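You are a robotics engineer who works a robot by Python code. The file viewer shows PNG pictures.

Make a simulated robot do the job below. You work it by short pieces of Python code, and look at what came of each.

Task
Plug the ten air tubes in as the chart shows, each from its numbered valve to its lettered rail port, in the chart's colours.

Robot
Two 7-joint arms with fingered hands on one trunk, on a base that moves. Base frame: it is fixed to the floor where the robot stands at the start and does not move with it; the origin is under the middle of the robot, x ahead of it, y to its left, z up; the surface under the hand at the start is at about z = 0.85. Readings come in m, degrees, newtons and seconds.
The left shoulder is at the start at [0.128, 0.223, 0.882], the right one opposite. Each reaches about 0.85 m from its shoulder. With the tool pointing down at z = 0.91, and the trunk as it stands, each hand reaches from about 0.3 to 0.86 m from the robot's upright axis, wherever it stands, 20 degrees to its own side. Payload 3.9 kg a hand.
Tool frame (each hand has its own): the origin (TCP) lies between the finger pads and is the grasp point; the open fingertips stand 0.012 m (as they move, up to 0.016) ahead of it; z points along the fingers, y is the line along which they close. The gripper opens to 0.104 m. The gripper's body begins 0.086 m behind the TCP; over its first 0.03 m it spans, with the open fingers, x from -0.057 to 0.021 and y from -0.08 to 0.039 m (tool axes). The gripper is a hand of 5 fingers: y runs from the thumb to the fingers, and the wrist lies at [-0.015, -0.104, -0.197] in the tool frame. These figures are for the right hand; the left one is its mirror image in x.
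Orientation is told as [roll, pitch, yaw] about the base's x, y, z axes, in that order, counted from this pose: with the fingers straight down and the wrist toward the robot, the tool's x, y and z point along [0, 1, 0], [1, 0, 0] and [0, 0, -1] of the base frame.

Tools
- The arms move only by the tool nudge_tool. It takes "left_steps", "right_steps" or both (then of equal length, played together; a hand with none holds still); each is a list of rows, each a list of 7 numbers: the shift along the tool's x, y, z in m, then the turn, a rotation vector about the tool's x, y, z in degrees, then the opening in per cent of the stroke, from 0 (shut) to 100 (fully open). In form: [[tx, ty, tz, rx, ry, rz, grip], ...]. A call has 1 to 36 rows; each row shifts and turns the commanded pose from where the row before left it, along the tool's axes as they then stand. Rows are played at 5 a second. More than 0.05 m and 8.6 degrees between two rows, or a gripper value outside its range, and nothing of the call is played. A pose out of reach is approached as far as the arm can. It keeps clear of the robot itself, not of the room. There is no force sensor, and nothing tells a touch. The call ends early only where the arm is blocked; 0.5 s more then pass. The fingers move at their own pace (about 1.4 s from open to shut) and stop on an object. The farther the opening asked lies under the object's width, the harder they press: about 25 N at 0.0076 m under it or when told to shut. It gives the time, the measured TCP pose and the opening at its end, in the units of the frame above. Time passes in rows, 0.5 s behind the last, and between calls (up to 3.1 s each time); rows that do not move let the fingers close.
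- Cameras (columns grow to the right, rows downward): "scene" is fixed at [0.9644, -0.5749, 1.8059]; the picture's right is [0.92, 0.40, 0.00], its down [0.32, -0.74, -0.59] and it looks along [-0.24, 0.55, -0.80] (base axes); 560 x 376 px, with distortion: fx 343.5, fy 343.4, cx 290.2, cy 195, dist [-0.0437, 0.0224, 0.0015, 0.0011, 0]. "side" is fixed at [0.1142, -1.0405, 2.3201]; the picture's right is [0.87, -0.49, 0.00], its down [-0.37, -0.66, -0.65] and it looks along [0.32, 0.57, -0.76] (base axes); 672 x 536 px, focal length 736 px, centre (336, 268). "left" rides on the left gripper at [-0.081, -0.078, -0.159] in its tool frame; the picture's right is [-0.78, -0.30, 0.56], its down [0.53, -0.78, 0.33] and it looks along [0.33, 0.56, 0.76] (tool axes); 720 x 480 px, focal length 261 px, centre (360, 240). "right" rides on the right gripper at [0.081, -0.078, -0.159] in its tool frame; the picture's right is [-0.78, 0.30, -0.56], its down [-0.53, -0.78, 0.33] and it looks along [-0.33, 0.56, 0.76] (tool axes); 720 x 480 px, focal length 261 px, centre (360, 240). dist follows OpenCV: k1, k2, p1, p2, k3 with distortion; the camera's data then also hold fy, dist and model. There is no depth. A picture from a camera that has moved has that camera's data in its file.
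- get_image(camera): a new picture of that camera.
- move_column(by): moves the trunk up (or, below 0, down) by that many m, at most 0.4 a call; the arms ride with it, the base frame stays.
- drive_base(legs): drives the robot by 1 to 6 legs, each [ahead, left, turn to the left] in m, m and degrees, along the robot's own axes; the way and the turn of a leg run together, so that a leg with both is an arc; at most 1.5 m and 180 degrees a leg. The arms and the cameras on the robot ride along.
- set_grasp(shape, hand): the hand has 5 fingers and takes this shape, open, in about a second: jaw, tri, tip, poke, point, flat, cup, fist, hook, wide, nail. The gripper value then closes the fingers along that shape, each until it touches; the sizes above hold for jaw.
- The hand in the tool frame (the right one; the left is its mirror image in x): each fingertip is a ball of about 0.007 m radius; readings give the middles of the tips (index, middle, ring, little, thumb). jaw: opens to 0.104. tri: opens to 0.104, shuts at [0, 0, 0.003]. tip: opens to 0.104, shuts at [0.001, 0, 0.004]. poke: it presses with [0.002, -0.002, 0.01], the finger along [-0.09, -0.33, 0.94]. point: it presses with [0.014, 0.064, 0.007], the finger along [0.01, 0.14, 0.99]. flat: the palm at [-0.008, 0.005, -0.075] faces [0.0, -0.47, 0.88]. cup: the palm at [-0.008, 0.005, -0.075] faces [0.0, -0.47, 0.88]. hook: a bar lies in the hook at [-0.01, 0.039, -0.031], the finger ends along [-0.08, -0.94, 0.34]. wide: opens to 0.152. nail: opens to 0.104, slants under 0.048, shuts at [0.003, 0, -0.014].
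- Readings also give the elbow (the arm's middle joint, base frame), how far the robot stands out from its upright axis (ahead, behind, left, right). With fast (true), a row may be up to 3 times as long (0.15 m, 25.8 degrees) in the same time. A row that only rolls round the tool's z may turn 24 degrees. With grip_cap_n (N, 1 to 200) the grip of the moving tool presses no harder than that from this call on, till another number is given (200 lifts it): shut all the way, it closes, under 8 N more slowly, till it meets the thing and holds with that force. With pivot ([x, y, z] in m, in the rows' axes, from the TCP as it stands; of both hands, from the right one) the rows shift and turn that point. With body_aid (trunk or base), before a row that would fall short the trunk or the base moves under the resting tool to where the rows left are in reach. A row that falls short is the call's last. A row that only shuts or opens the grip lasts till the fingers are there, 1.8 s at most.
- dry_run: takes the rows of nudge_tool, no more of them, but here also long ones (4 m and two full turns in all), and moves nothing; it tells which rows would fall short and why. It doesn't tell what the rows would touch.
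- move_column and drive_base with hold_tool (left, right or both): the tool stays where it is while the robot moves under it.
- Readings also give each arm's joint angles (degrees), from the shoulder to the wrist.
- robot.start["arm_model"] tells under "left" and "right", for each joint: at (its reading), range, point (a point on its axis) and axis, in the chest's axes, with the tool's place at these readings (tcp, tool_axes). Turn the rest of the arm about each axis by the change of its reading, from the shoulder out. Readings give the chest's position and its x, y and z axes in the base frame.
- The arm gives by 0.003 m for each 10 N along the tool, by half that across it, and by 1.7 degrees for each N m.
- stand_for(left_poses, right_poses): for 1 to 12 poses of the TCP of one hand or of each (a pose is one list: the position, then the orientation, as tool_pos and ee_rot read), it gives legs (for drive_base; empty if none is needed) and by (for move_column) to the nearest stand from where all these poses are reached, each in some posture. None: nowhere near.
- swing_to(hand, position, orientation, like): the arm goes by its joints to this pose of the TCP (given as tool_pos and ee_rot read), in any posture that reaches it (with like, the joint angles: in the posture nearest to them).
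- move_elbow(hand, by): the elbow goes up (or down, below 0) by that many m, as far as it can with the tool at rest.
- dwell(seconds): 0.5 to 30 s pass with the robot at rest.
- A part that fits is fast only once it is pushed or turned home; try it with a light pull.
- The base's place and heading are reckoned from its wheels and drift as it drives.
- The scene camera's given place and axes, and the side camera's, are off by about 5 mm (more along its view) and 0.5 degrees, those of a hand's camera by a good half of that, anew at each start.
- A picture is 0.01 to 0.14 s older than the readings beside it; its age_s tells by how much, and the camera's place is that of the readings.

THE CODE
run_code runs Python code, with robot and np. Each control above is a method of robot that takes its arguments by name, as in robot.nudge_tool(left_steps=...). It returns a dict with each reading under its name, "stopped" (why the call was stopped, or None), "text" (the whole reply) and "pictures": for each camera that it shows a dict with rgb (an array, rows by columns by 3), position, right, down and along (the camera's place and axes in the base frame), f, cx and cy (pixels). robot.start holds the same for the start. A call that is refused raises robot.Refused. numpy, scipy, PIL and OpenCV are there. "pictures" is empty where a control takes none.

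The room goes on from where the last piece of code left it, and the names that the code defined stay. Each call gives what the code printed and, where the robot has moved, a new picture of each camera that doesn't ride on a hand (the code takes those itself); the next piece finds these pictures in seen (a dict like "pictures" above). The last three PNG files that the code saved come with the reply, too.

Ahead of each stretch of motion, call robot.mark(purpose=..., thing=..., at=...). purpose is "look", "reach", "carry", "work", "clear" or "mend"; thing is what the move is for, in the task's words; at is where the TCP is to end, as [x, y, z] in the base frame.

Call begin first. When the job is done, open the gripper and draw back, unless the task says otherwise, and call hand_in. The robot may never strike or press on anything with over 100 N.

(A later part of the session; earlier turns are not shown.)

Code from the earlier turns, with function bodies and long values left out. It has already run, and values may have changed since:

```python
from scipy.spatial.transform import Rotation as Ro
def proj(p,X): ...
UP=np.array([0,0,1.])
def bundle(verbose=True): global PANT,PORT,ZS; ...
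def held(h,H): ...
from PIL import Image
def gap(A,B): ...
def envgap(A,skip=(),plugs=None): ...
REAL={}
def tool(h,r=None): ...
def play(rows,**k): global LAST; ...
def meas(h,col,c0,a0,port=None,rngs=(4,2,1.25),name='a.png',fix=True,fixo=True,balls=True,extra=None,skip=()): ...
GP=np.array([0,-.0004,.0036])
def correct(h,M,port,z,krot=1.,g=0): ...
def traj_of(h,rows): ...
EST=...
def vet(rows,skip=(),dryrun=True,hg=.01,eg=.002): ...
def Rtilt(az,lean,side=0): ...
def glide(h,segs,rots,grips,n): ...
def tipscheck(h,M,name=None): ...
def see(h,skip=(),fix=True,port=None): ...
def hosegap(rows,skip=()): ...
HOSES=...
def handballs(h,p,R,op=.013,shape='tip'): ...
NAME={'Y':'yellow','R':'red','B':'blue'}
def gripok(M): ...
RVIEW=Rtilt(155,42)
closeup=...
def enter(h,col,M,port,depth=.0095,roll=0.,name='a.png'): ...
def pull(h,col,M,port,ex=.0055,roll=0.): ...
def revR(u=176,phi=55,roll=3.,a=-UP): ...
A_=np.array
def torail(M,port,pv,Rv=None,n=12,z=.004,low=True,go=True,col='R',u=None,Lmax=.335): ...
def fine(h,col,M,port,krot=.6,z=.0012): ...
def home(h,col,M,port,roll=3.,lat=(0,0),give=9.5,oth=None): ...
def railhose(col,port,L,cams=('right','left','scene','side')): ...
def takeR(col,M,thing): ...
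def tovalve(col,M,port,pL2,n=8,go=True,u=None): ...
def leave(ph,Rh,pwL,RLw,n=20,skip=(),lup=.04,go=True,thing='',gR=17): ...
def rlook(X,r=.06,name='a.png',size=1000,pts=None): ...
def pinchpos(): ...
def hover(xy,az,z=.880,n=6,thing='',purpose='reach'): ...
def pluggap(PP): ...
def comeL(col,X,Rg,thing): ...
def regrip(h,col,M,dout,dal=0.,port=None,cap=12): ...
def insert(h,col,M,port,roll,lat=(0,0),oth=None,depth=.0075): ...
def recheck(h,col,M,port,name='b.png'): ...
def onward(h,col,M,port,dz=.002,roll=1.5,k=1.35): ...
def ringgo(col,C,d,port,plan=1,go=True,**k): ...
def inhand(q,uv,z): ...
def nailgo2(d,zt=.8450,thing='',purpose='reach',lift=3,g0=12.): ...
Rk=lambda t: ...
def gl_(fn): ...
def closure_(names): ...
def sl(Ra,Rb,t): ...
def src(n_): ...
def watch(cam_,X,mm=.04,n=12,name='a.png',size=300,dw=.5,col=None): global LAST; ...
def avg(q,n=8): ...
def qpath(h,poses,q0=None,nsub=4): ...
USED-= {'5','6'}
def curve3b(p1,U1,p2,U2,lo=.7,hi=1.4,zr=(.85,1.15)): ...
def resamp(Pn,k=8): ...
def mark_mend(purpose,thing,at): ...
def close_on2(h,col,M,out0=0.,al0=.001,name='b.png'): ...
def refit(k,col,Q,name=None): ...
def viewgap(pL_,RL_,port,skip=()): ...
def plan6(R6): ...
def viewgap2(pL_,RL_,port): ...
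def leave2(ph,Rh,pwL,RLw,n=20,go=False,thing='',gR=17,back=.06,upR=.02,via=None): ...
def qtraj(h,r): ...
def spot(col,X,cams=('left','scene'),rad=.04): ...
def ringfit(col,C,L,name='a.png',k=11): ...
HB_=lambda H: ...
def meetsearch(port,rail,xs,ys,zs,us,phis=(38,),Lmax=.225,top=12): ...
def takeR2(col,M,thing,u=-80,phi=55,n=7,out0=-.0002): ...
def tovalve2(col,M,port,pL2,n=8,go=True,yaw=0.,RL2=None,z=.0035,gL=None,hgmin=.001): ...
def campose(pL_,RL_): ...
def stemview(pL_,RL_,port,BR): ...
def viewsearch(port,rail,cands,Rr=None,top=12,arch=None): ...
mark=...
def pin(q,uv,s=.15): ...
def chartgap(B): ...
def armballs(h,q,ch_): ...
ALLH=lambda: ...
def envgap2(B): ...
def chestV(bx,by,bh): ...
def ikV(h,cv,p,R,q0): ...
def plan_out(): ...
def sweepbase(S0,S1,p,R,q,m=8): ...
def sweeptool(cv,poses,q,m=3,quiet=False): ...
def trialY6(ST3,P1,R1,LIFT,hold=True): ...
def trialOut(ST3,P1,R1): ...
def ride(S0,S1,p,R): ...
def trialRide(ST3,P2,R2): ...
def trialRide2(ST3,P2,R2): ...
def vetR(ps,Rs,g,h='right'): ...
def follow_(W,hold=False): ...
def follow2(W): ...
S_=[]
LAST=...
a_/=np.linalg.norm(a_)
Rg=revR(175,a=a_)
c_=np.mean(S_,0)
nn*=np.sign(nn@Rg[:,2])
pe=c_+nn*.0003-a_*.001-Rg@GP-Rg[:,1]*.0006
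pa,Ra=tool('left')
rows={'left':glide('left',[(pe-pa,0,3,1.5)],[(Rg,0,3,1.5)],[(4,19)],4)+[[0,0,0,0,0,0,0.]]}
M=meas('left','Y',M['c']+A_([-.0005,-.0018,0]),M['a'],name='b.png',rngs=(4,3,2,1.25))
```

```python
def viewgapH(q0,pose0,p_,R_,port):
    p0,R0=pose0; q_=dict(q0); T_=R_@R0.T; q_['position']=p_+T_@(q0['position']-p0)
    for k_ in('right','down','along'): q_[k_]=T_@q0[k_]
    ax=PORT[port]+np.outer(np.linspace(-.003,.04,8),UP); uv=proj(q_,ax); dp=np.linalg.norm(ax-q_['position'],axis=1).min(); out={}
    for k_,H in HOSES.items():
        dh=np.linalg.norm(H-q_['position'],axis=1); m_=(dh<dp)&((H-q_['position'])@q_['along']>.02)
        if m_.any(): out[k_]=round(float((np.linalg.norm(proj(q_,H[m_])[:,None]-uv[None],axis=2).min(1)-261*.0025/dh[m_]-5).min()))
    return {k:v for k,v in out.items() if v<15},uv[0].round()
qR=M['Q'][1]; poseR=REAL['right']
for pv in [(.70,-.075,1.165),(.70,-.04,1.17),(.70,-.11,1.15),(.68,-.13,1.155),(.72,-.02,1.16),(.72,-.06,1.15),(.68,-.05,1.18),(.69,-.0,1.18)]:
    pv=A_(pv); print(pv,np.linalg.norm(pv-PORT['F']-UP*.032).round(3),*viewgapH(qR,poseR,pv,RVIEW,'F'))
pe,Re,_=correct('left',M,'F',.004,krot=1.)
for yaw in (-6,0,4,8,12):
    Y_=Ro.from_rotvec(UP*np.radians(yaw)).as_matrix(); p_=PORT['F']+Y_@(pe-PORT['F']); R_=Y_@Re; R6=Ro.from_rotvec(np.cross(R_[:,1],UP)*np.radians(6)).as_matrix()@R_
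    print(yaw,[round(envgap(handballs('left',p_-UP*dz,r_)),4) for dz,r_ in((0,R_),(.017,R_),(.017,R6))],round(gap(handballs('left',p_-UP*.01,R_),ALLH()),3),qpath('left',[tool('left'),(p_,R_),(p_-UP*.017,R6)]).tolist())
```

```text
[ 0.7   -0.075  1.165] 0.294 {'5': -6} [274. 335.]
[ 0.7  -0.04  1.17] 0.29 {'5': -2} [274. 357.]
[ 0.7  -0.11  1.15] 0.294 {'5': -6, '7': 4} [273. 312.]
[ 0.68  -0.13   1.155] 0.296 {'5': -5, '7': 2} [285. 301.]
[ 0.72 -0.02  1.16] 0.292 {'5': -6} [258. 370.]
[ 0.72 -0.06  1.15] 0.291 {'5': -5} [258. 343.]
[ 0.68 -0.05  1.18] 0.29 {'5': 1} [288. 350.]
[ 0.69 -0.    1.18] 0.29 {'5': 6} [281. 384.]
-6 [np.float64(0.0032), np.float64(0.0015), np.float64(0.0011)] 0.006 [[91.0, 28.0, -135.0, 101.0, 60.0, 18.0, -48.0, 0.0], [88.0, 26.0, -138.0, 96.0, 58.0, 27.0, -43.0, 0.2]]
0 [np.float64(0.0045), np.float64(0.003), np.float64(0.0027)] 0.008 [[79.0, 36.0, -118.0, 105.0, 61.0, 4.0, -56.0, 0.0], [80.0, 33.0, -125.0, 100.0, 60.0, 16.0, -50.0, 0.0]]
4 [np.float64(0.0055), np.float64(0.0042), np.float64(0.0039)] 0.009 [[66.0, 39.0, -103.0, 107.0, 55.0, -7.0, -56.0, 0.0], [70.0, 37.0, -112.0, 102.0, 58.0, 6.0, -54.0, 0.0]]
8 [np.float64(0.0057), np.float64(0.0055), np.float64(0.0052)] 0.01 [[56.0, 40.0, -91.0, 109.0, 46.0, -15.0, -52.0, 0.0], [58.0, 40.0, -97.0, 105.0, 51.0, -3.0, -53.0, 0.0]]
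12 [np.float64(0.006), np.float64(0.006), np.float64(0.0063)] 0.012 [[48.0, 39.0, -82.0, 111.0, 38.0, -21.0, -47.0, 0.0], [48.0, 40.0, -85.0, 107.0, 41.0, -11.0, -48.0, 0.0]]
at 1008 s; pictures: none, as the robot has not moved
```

```python
for pv in [(.70,-.06,1.17),(.70,-.035,1.172)]:
  pv=A_(pv)
  for az in (140,155,170):
    for lean in (15,25,35):
        R_=Rtilt(az,lean); q_=qpath('right',[tool('right'),(pv,R_)])[0]
        print(pv,az,lean,*viewgapH(qR,poseR,pv,R_,'F'),(pv+R_@[.081,-.078,-.159]).round(3),q_.tolist())
```

```text
[ 0.7  -0.06  1.17] 140 15 {} [171. 335.] [ 0.621 -0.096  1.345] [74.0, 44.0, -51.0, 95.0, 76.0, -78.0, 28.0, 0.0]
[ 0.7  -0.06  1.17] 140 25 {} [209. 351.] [ 0.645 -0.116  1.348] [70.0, 45.0, -47.0, 92.0, 83.0, -75.0, 26.0, 0.1]
[ 0.7  -0.06  1.17] 140 35 {'5': 6} [243. 365.] [ 0.669 -0.136  1.347] [65.0, 45.0, -43.0, 88.0, 91.0, -73.0, 24.0, 0.2]
[ 0.7  -0.06  1.17] 155 15 {} [187. 303.] [ 0.633 -0.115  1.345] [74.0, 41.0, -49.0, 87.0, 86.0, -80.0, 9.0, 0.1]
[ 0.7  -0.06  1.17] 155 25 {'5': 9} [221. 320.] [ 0.661 -0.128  1.348] [71.0, 40.0, -46.0, 81.0, 93.0, -81.0, 7.0, 0.2]
[ 0.7  -0.06  1.17] 155 35 {'5': 1} [253. 335.] [ 0.69  -0.141  1.347] [69.0, 39.0, -43.0, 75.0, 99.0, -82.0, 5.0, 0.0]
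[ 0.7  -0.06  1.17] 170 15 {'5': 10} [209. 278.] [ 0.65  -0.13   1.345] [75.0, 37.0, -48.0, 77.0, 93.0, -86.0, -10.0, 0.1]
[ 0.7  -0.06  1.17] 170 25 {'5': 3} [239. 295.] [ 0.68  -0.136  1.348] [74.0, 35.0, -46.0, 69.0, 99.0, -89.0, -11.0, 0.0]
[ 0.7  -0.06  1.17] 170 35 {'5': -3} [269. 310.] [ 0.711 -0.141  1.347] [74.0, 32.0, -45.0, 61.0, 104.0, -93.0, -12.0, 0.0]
[ 0.7   -0.035  1.172] 140 15 {} [174. 354.] [ 0.621 -0.071  1.347] [75.0, 40.0, -53.0, 92.0, 75.0, -78.0, 29.0, 0.0]
[ 0.7   -0.035  1.172] 140 25 {} [211. 368.] [ 0.645 -0.091  1.35 ] [71.0, 41.0, -48.0, 89.0, 82.0, -75.0, 28.0, 0.1]
[ 0.7   -0.035  1.172] 140 35 {'5': 10} [246. 382.] [ 0.669 -0.111  1.349] [67.0, 41.0, -44.0, 86.0, 89.0, -72.0, 26.0, 0.2]
[ 0.7   -0.035  1.172] 155 15 {} [184. 321.] [ 0.633 -0.09   1.347] [75.0, 37.0, -51.0, 84.0, 84.0, -80.0, 9.0, 0.1]
[ 0.7   -0.035  1.172] 155 25 {'5': 13} [219. 337.] [ 0.661 -0.103  1.35 ] [73.0, 37.0, -47.0, 78.0, 91.0, -80.0, 7.0, 0.2]
[ 0.7   -0.035  1.172] 155 35 {'5': 4} [252. 351.] [ 0.69  -0.116  1.349] [71.0, 36.0, -44.0, 73.0, 98.0, -81.0, 6.0, 0.0]
[ 0.7   -0.035  1.172] 170 15 {} [202. 293.] [ 0.65  -0.105  1.347] [77.0, 33.0, -50.0, 74.0, 92.0, -85.0, -10.0, 0.2]
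[ 0.7   -0.035  1.172] 170 25 {'5': 7} [234. 310.] [ 0.68  -0.111  1.35 ] [76.0, 31.0, -47.0, 66.0, 97.0, -88.0, -11.0, 0.0]
[ 0.7   -0.035  1.172] 170 35 {'5': -1} [264. 325.] [ 0.711 -0.116  1.349] [76.0, 29.0, -45.0, 57.0, 103.0, -92.0, -12.0, 0.0]
at 1008 s; pictures: none, as the robot has not moved
```

```python
def torail2(M,port,pv,Rv,col,n=13,z=.004,yaw=0.,Lmax=.335,go=True):
    h='left'; pe,Re,_=correct(h,M,port,z,krot=1.); pa,Ra=tool(h); pr,Rr=tool('right')
    Y_=Ro.from_rotvec(UP*np.radians(yaw)).as_matrix(); pe=PORT[port]+Y_@(pe-PORT[port]); Re=Y_@Re; d=pe-pa; hi=.010
    rows={h:glide(h,[(np.r_[d[:2],0],1,n-3,4),(UP*(d[2]+hi),0,n-5,3),(-UP*hi,n-5,5,2.5)],[(Re,0,n-3,3)],[(n,0)],n),
          'right':glide('right',[(UP*(pv[2]-pr[2]),0,n-2,4),(np.r_[(pv-pr)[:2],0],1,n-1,4)],[(Rv,0,n,4)],[(n,0)],n)}
    ok=vet(rows,eg=.001); hg=hosegap(rows); TL,TR=traj_of(h,rows[h]),traj_of('right',rows['right'])
    dd=np.linalg.norm(TL[0]+UP*.02-TR[0]-UP*.01,axis=1); print('span',dd.max().round(3),dd[-1].round(3))
    if ok and go and hg>.001 and dd.max()<Lmax:
        mark('carry',f'{NAME[col]} tube to port {port}',pe); play(rows); EST['right']=None; EST[h]=(pe,Re)
        return meas(h,col,*held(h,M['H']),port=port,rngs=(6,3,2,1.25))
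    return M
M=torail2(M,'F',A_([.695,-.06,1.172]),Rtilt(145,22),'Y',yaw=6)
```

```text
13 rows; hands gap 0.201 at 7 env {'left': (0.006, 12), 'right': (0.206, 10)}
  left margin 22.0 joint 4 jump 2.0 min|q6| 8.0 err 0.0002 end [61, 40, -96, 108, 50, -11, -54] row max 0.012 1.0
  right margin 18.0 joint 6 jump 5.0 min|q6| 77.0 err 0.0001 end [71, 44, -48, 91, 85, -77, 21] row max 0.028 0.9
  hoses {'left': (0.009, 11, '3'), 'right': (0.102, 9, '5')}
span 0.312 0.287
fit [0.5344 0.0061 0.9304] [-0.069  0.023 -0.997] [[68, 52, 0], [19, 0, 11]] [[0.2, 0.11, None], [-0.08, None, -0.02]]
left in hand: c [-2.8  3.   2.4] a [-0.848 -0.067  0.526] phi 58.2 | outward -2.5 along 1.5
tip - port [-4.4  0.7  2.9] tilt 4.1 cams [(7, [-0.7, -2.6, 0.4]), (14, [-2.9, -1.5, 0.4])] open 0.0103
at 1012 s; pictures: scene, side, a.png
```

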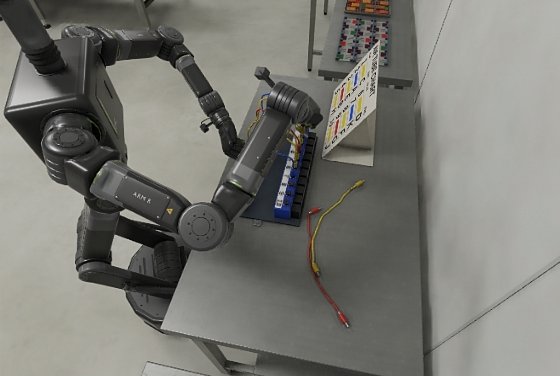

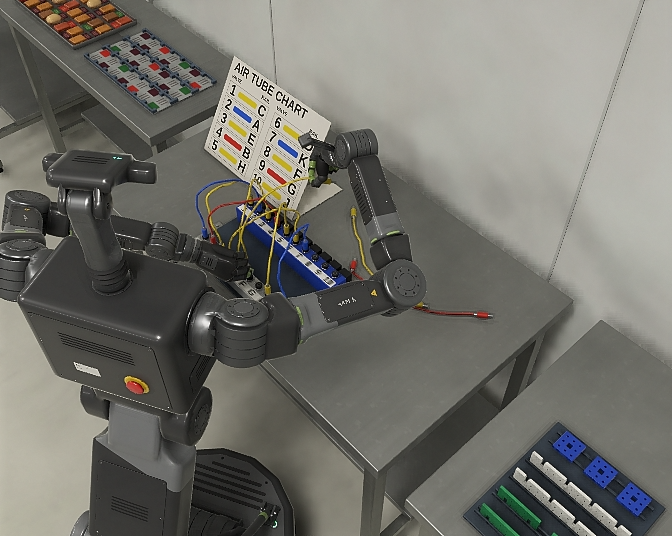

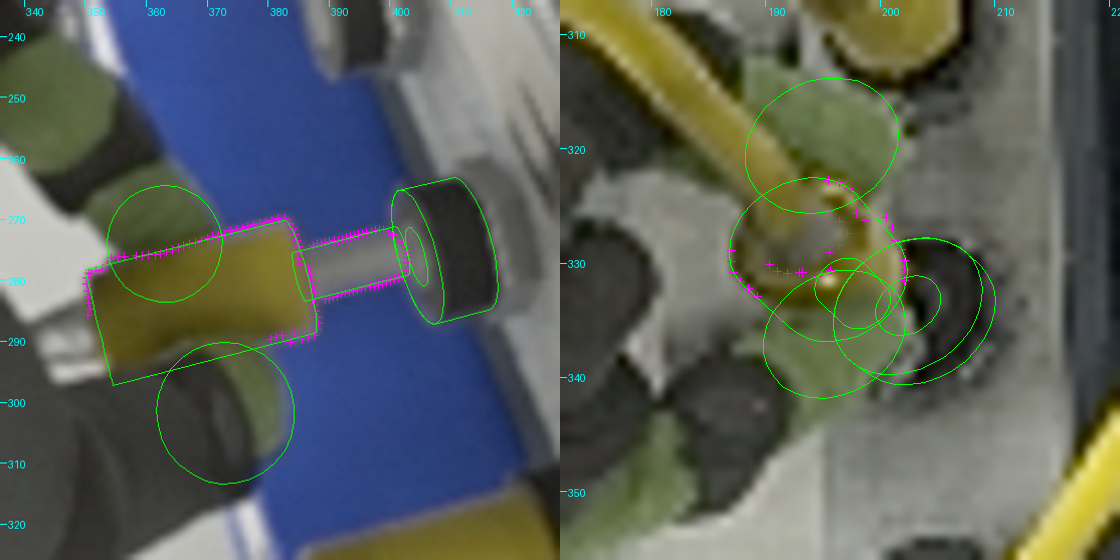

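```python
M=fine('left','Y',M,'F',z=.0015); closeup(M,'F')
```

```text
fit [0.5373 0.006  0.9299] [-0.013 -0.033 -0.999] [[63, 53, 0], [19, 0, 9]] [[0.17, 0.14, None], [-0.05, None, 0.13]]
left in hand: c [-2.9  3.2  2.1] a [-0.842 -0.021  0.539] phi 57.4 | outward -2.9 along 1.6
tip - port [-0.1 -0.9  2.4] tilt 2.0 cams [(7, [-2.0, -1.8, 0.1]), (14, [-2.9, -1.5, 0.4])] open 0.009
at 1013 s; pictures: scene, side, a.png, b.png
```

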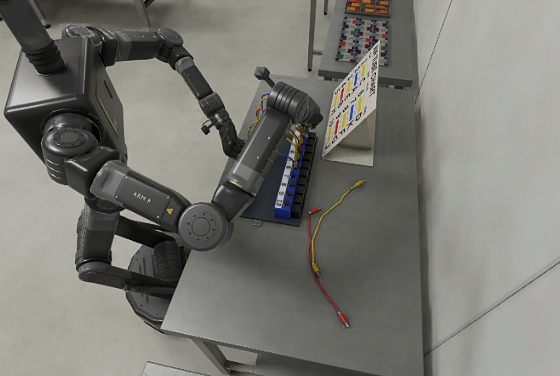

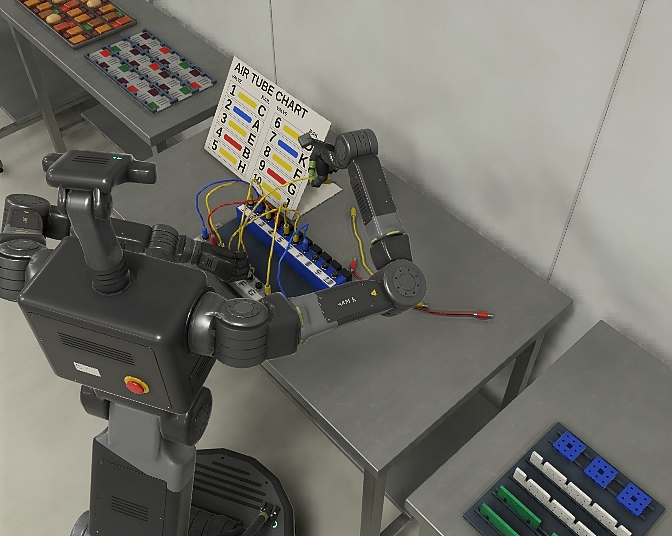

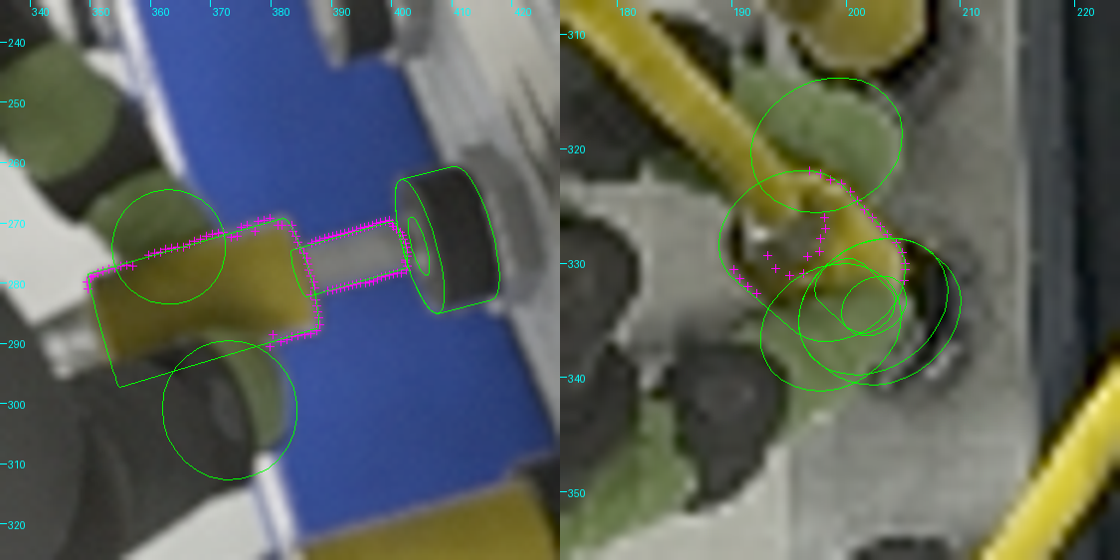

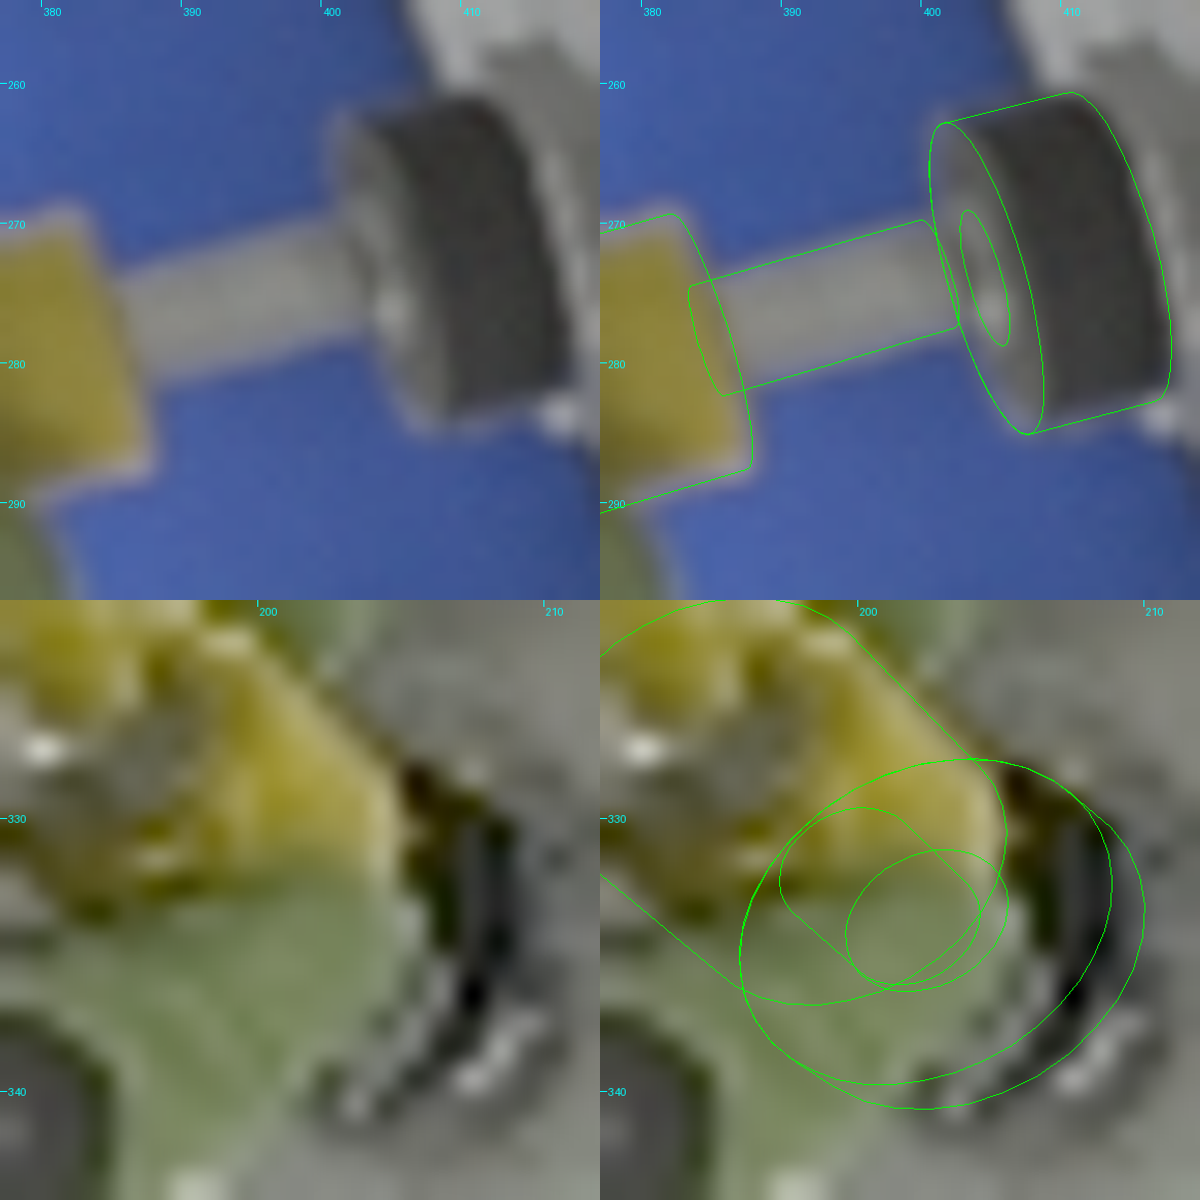

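```python
M['err']=A_([-.0001,-.0006,.0022])
M=enter('left','Y',M,'F',depth=.0085,roll=.9); tipscheck('left',M,None); print(np.array(LAST['left_fingertips'])[[0,4]].tolist())
```

```text
fit [0.5382 0.006  0.9213] [-0.023 -0.052 -0.998] [[67, 13, 0], [22, 0, 10]] [[-0.05, -0.61, None], [-0.09, None, 0.12]]
left in hand: c [-2.   3.5  1.7] a [-0.848 -0.021  0.529] phi 58.0 | outward -2.7 along 0.6
tip - port [ 0.6 -1.4 -6.2] tilt 3.2 cams [(5, [-1.5, -2.0, -0.1]), (14, [-3.2, -1.6, 0.3])] open 0.01
give [ 0.6 -0.6  1. ] turn [-0.17 -0.08  0.03]
tip [ 0.6 14.5  4.2] 6.9 [7, 19]
tip [ 0.8 -8.1  3. ] 7.9 [18, 20]
plug outward of index, thumb [-3.5 -2.6] along [1.1 1.4] y -0.5
[[-0.0008, 0.0126, 0.0029], [0.0, -0.0096, 0.0025]]
at 1015 s; pictures: scene, side, a.png
```

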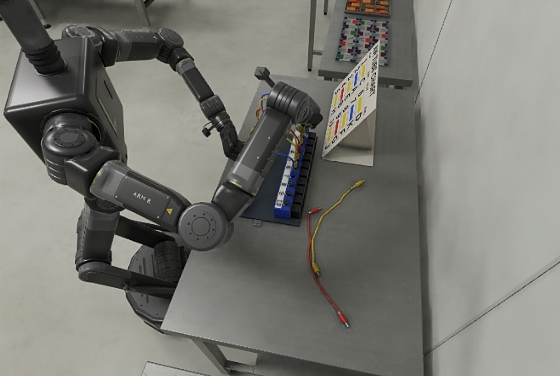

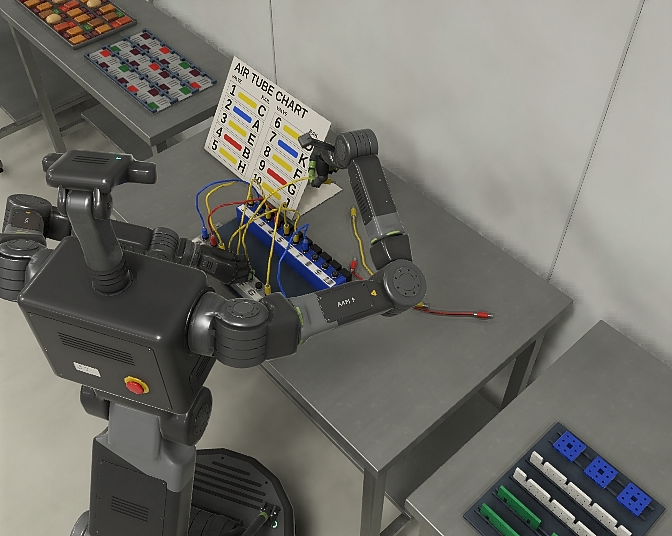

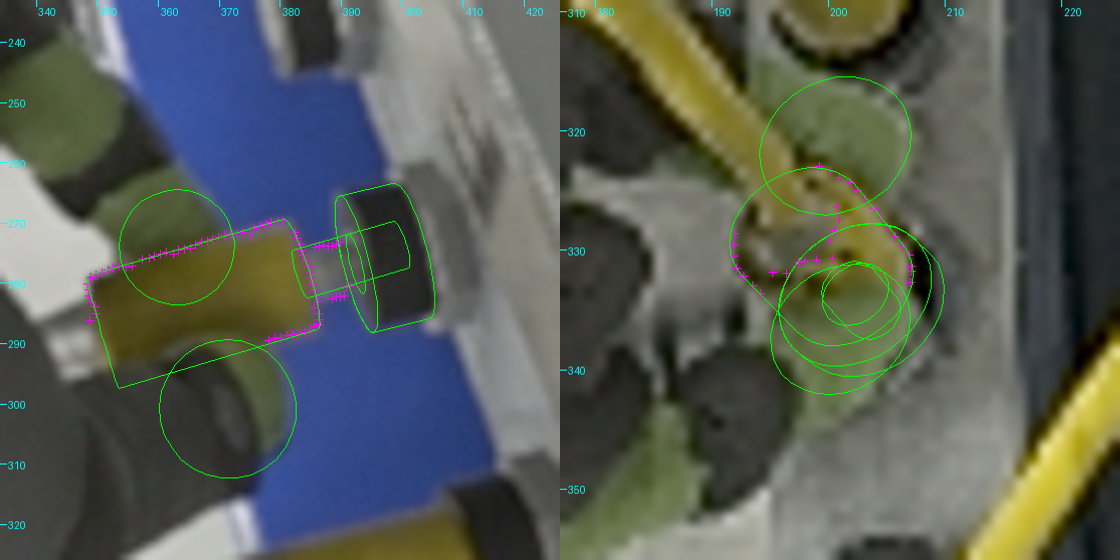

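```python
M=home('left','Y',M,'F',roll=5.1,lat=(-.0015,.0008)); print(np.array(LAST['left_fingertips'])[[0,4]].tolist())
```

```text
push 14.9
hands gap 0.239
fit [0.5375 0.005  0.9147] [-0.031 -0.025 -0.999] [[60, 0, 0], [18, 0, 10]] [[0.06, None, None], [-0.03, None, -0.08]]
left in hand: c [0.4 4.4 1.4] a [-0.851 -0.143  0.505] phi 59.3 | outward -1.7 along -2.1
tip - port [ -0.4  -1.7 -12.9] tilt 2.3 cams [(3, [-3.2, -1.8, 0.3]), (14, [-1.3, -0.3, 0.1])] open 0.009
give [ 0.3 -1.9  6.7] turn [-0.52 -0.91 -0.22]
[[-0.0008, 0.0126, 0.0029], [0.0046, -0.0091, 0.0017]]
at 1016 s; pictures: scene, side, b.png
```

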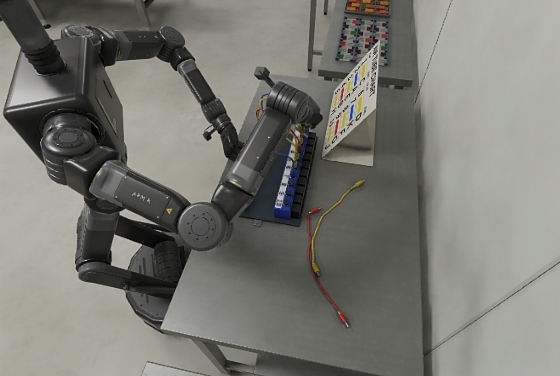

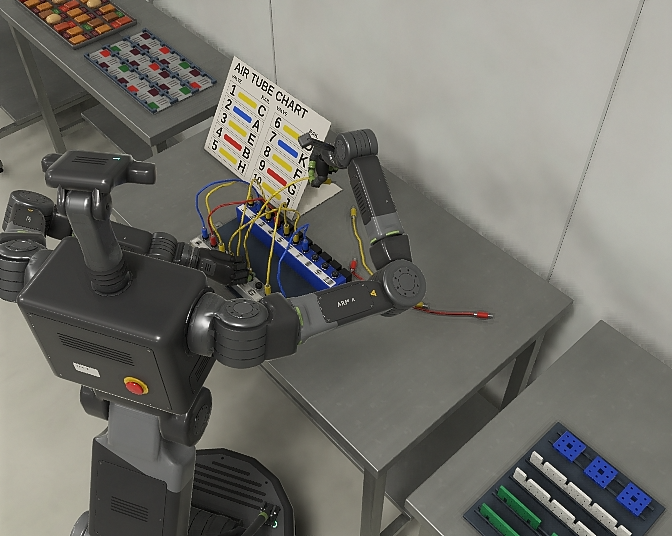

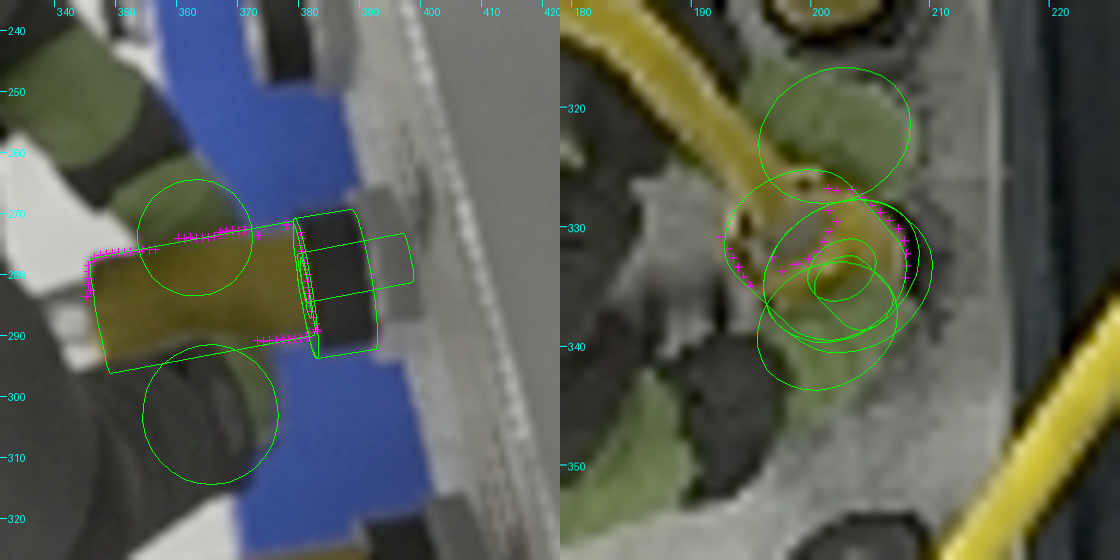

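```python
M=pull('left','Y',M,'F',ex=.005,roll=-6)
USED.add('F')
C=railhose('Y','F',.338,cams=('right','left','scene','side')); print(C[::6].round(3).tolist())
Image.fromarray(M['Q'][1]['rgb']).resize((1440,960)).save('b.png')
```

```text
fit [0.5367 0.0064 0.9145] [ 0.014 -0.05  -0.999] [[62, 0, 0], [18, 0, 10]] [[-0.06, None, None], [0.01, None, -0.1]]
left in hand: c [-3.2  3.9  1.8] a [-0.829 -0.005  0.559] phi 56.0 | outward -3.2 along 1.6
tip - port [  0.   -0.9 -13.1] tilt 3.0 cams [(4, [-2.7, -2.5, 0.2]), (14, [-1.8, -0.5, 0.8])] open 0.0089
give [ 1.1 -0.5 -1.5] turn [-0.08 -0.16  0.07]
length 0.34 seen [59, 0, 41, 52]
[[0.537, 0.006, 0.934], [0.537, 0.01, 0.969], [0.539, 0.013, 1.003], [0.544, 0.008, 1.036], [0.554, -0.001, 1.068], [0.568, -0.009, 1.099], [0.588, -0.014, 1.126], [0.615, -0.018, 1.148], [0.645, -0.027, 1.163], [0.673, -0.044, 1.172]]
at 1017 s; pictures: scene, side, c.png, a.png, b.png
```

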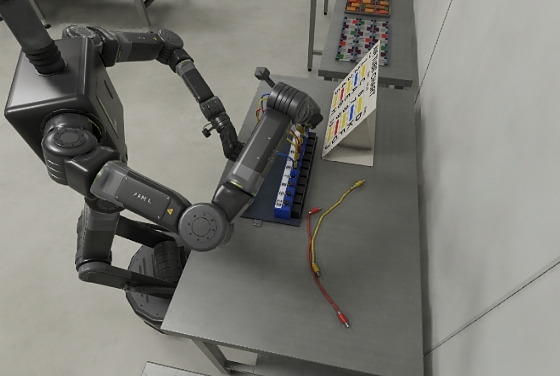

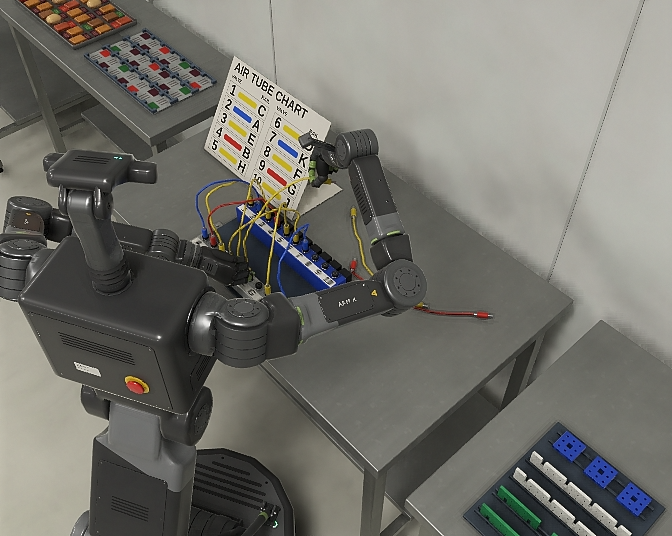

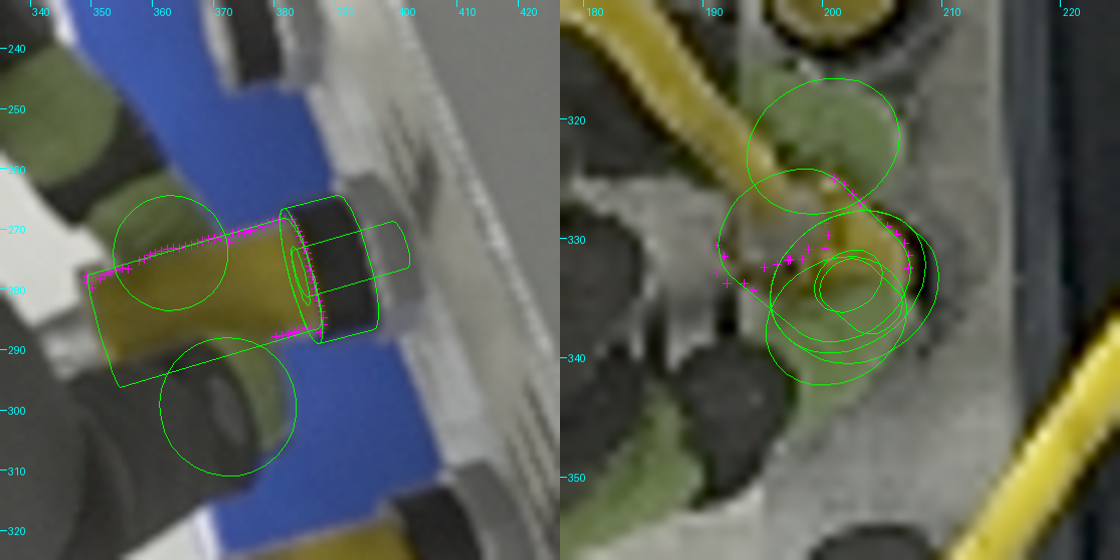

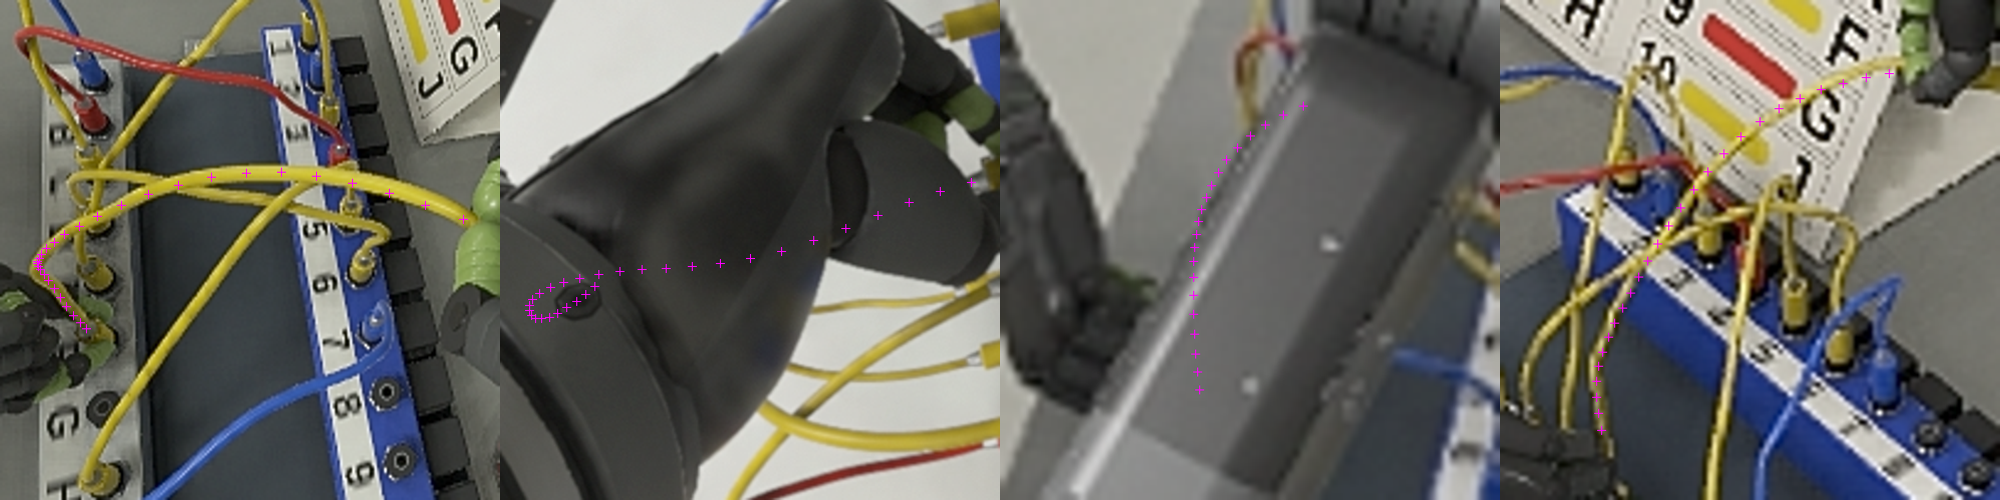

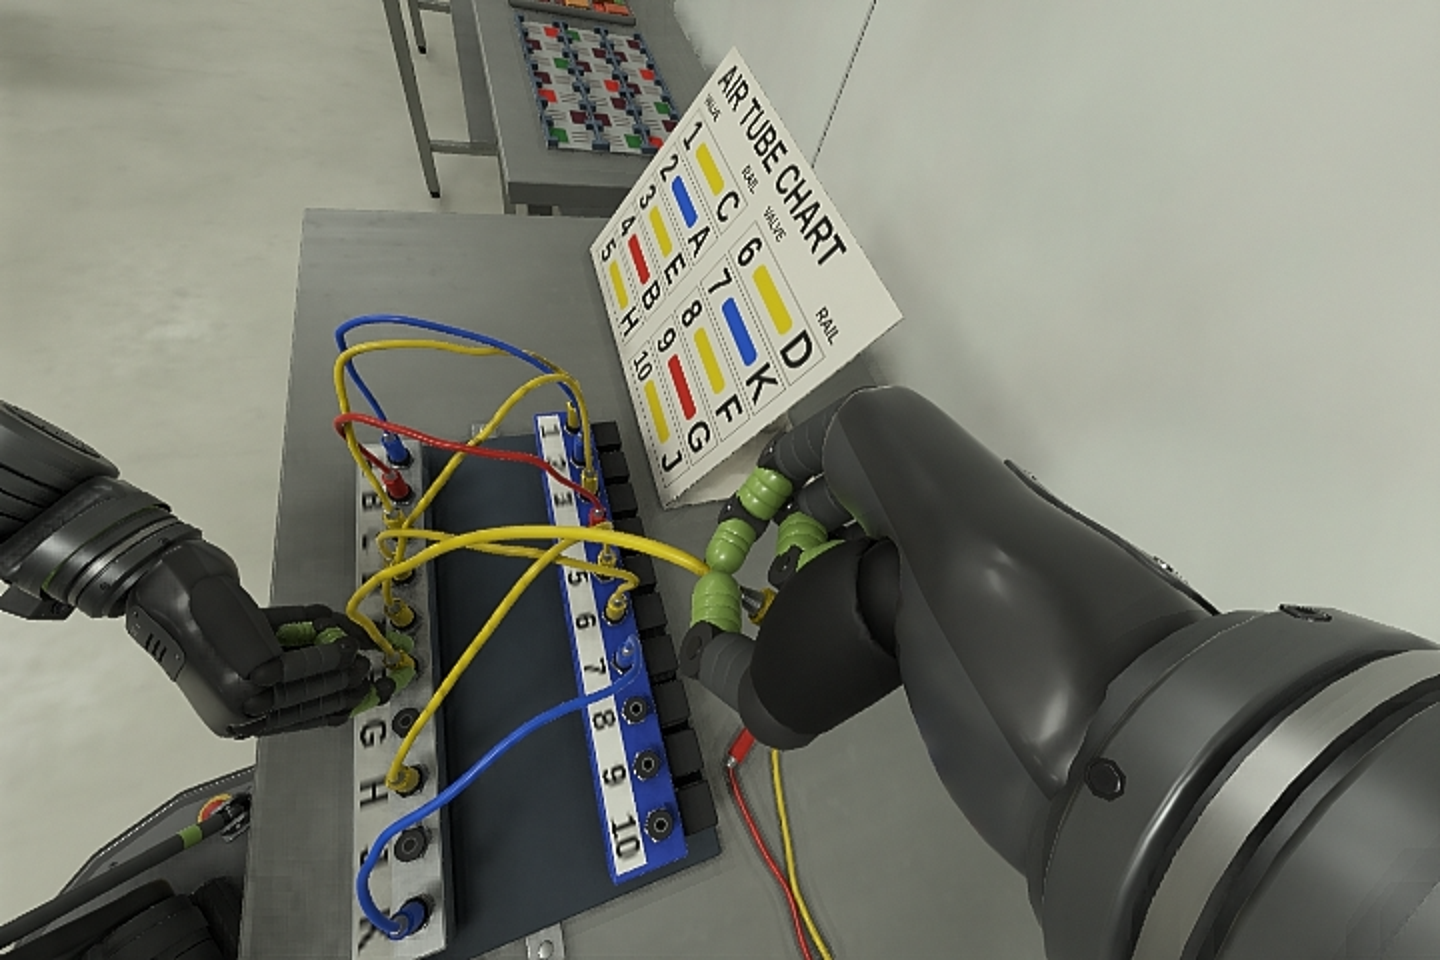

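```python
for n in ['ringgo','ringfit','meetsearch','meetplan','takeR2','tovalve2','viewsearch','viewgap2']:
    try:
        print(src(n))
    except Exception as e:
        print(n,e)
```

```text
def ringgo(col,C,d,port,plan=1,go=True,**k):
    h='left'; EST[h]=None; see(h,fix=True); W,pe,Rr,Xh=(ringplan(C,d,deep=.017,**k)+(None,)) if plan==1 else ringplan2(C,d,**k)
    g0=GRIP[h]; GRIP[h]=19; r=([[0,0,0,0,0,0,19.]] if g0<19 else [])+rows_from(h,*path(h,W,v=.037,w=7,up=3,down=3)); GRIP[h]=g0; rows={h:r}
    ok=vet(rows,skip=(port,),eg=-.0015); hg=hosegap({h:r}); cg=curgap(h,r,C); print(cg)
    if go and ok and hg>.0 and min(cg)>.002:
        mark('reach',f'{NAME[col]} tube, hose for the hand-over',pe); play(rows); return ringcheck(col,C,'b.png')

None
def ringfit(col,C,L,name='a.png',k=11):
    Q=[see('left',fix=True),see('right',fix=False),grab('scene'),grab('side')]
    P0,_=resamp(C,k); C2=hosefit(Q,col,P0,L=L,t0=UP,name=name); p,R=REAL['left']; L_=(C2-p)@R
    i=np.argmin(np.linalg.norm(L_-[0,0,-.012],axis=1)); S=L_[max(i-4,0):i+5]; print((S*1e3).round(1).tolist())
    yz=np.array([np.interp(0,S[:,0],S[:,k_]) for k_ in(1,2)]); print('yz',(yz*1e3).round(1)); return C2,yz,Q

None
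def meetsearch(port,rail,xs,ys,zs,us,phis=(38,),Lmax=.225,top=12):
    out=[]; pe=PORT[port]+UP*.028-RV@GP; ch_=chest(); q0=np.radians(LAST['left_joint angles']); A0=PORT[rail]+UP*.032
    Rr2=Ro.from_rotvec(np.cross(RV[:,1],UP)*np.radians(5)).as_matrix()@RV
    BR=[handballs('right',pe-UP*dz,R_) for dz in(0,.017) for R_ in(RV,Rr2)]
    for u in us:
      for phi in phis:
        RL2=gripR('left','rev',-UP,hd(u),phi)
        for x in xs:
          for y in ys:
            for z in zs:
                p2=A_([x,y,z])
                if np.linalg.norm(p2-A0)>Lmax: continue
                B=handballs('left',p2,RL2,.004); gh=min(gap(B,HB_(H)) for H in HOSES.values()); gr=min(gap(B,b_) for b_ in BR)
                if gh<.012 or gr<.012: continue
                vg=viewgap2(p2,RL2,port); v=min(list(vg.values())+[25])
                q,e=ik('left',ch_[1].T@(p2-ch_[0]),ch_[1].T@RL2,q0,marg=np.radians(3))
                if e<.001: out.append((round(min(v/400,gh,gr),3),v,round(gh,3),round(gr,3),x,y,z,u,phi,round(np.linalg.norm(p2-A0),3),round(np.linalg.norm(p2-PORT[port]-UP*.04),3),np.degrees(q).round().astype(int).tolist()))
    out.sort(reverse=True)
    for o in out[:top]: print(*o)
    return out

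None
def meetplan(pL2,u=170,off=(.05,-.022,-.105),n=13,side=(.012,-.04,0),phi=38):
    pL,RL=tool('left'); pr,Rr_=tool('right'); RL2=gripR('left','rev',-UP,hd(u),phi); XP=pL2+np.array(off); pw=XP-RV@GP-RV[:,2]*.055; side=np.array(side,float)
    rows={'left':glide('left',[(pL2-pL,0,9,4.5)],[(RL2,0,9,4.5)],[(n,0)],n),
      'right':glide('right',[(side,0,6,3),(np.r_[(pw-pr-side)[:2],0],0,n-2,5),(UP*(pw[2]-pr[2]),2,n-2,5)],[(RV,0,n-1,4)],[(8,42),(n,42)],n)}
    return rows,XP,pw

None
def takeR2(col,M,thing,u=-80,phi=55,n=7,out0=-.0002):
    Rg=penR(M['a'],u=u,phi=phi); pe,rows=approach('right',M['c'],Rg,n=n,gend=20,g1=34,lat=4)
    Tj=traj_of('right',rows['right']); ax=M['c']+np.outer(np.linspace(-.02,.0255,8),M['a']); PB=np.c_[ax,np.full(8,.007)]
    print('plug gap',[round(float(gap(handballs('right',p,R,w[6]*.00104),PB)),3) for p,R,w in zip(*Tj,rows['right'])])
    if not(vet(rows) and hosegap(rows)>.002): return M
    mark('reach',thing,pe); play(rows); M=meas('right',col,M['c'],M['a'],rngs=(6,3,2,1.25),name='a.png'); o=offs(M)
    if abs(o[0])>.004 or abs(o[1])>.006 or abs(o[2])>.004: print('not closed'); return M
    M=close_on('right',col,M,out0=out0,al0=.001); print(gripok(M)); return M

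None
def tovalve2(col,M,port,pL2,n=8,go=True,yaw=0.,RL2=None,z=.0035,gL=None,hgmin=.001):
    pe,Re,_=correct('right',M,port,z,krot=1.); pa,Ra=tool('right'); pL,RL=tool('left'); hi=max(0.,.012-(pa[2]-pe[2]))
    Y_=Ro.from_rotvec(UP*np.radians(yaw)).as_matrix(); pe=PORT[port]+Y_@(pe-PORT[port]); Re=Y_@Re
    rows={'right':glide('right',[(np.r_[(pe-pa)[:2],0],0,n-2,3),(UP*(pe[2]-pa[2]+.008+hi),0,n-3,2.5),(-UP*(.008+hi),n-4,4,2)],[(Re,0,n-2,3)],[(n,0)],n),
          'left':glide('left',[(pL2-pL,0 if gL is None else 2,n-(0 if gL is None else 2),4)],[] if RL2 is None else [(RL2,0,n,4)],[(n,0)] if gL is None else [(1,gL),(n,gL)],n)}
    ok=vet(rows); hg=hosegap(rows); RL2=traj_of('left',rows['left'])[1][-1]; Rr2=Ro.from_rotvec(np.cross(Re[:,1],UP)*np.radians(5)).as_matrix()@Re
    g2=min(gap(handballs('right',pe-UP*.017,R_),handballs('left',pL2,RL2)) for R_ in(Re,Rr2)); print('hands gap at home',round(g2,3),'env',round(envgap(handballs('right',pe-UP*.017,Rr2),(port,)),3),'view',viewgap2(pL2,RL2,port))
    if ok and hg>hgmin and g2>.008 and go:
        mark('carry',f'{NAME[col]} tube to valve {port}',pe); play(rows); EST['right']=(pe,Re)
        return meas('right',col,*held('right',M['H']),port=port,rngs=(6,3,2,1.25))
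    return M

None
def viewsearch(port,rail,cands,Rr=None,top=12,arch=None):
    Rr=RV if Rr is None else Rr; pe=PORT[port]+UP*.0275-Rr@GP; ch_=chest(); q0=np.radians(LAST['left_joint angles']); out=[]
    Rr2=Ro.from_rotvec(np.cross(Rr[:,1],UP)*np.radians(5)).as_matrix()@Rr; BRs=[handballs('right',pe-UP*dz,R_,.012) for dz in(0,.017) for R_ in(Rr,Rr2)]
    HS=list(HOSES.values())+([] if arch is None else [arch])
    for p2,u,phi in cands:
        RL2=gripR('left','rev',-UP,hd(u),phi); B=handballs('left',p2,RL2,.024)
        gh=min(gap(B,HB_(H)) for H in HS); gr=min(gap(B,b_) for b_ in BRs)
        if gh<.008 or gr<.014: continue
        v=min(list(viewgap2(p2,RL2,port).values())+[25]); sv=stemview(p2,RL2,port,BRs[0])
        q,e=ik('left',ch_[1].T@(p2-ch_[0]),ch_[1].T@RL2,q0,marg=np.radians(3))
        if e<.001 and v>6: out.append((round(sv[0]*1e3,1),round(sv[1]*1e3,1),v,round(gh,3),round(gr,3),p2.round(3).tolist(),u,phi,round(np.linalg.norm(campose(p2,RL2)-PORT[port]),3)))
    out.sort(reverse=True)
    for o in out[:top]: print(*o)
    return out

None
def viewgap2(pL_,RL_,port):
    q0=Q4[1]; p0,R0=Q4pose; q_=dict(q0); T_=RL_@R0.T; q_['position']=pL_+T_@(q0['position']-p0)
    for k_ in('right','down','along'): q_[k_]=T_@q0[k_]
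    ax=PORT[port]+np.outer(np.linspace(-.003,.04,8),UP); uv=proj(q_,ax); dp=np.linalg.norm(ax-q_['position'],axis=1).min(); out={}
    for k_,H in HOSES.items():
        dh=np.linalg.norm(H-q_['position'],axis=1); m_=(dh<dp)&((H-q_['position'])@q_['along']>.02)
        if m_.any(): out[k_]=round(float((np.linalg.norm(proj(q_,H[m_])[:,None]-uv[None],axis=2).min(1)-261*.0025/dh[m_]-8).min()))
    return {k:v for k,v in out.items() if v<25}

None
at 1017 s; pictures: none, as the robot has not moved
```

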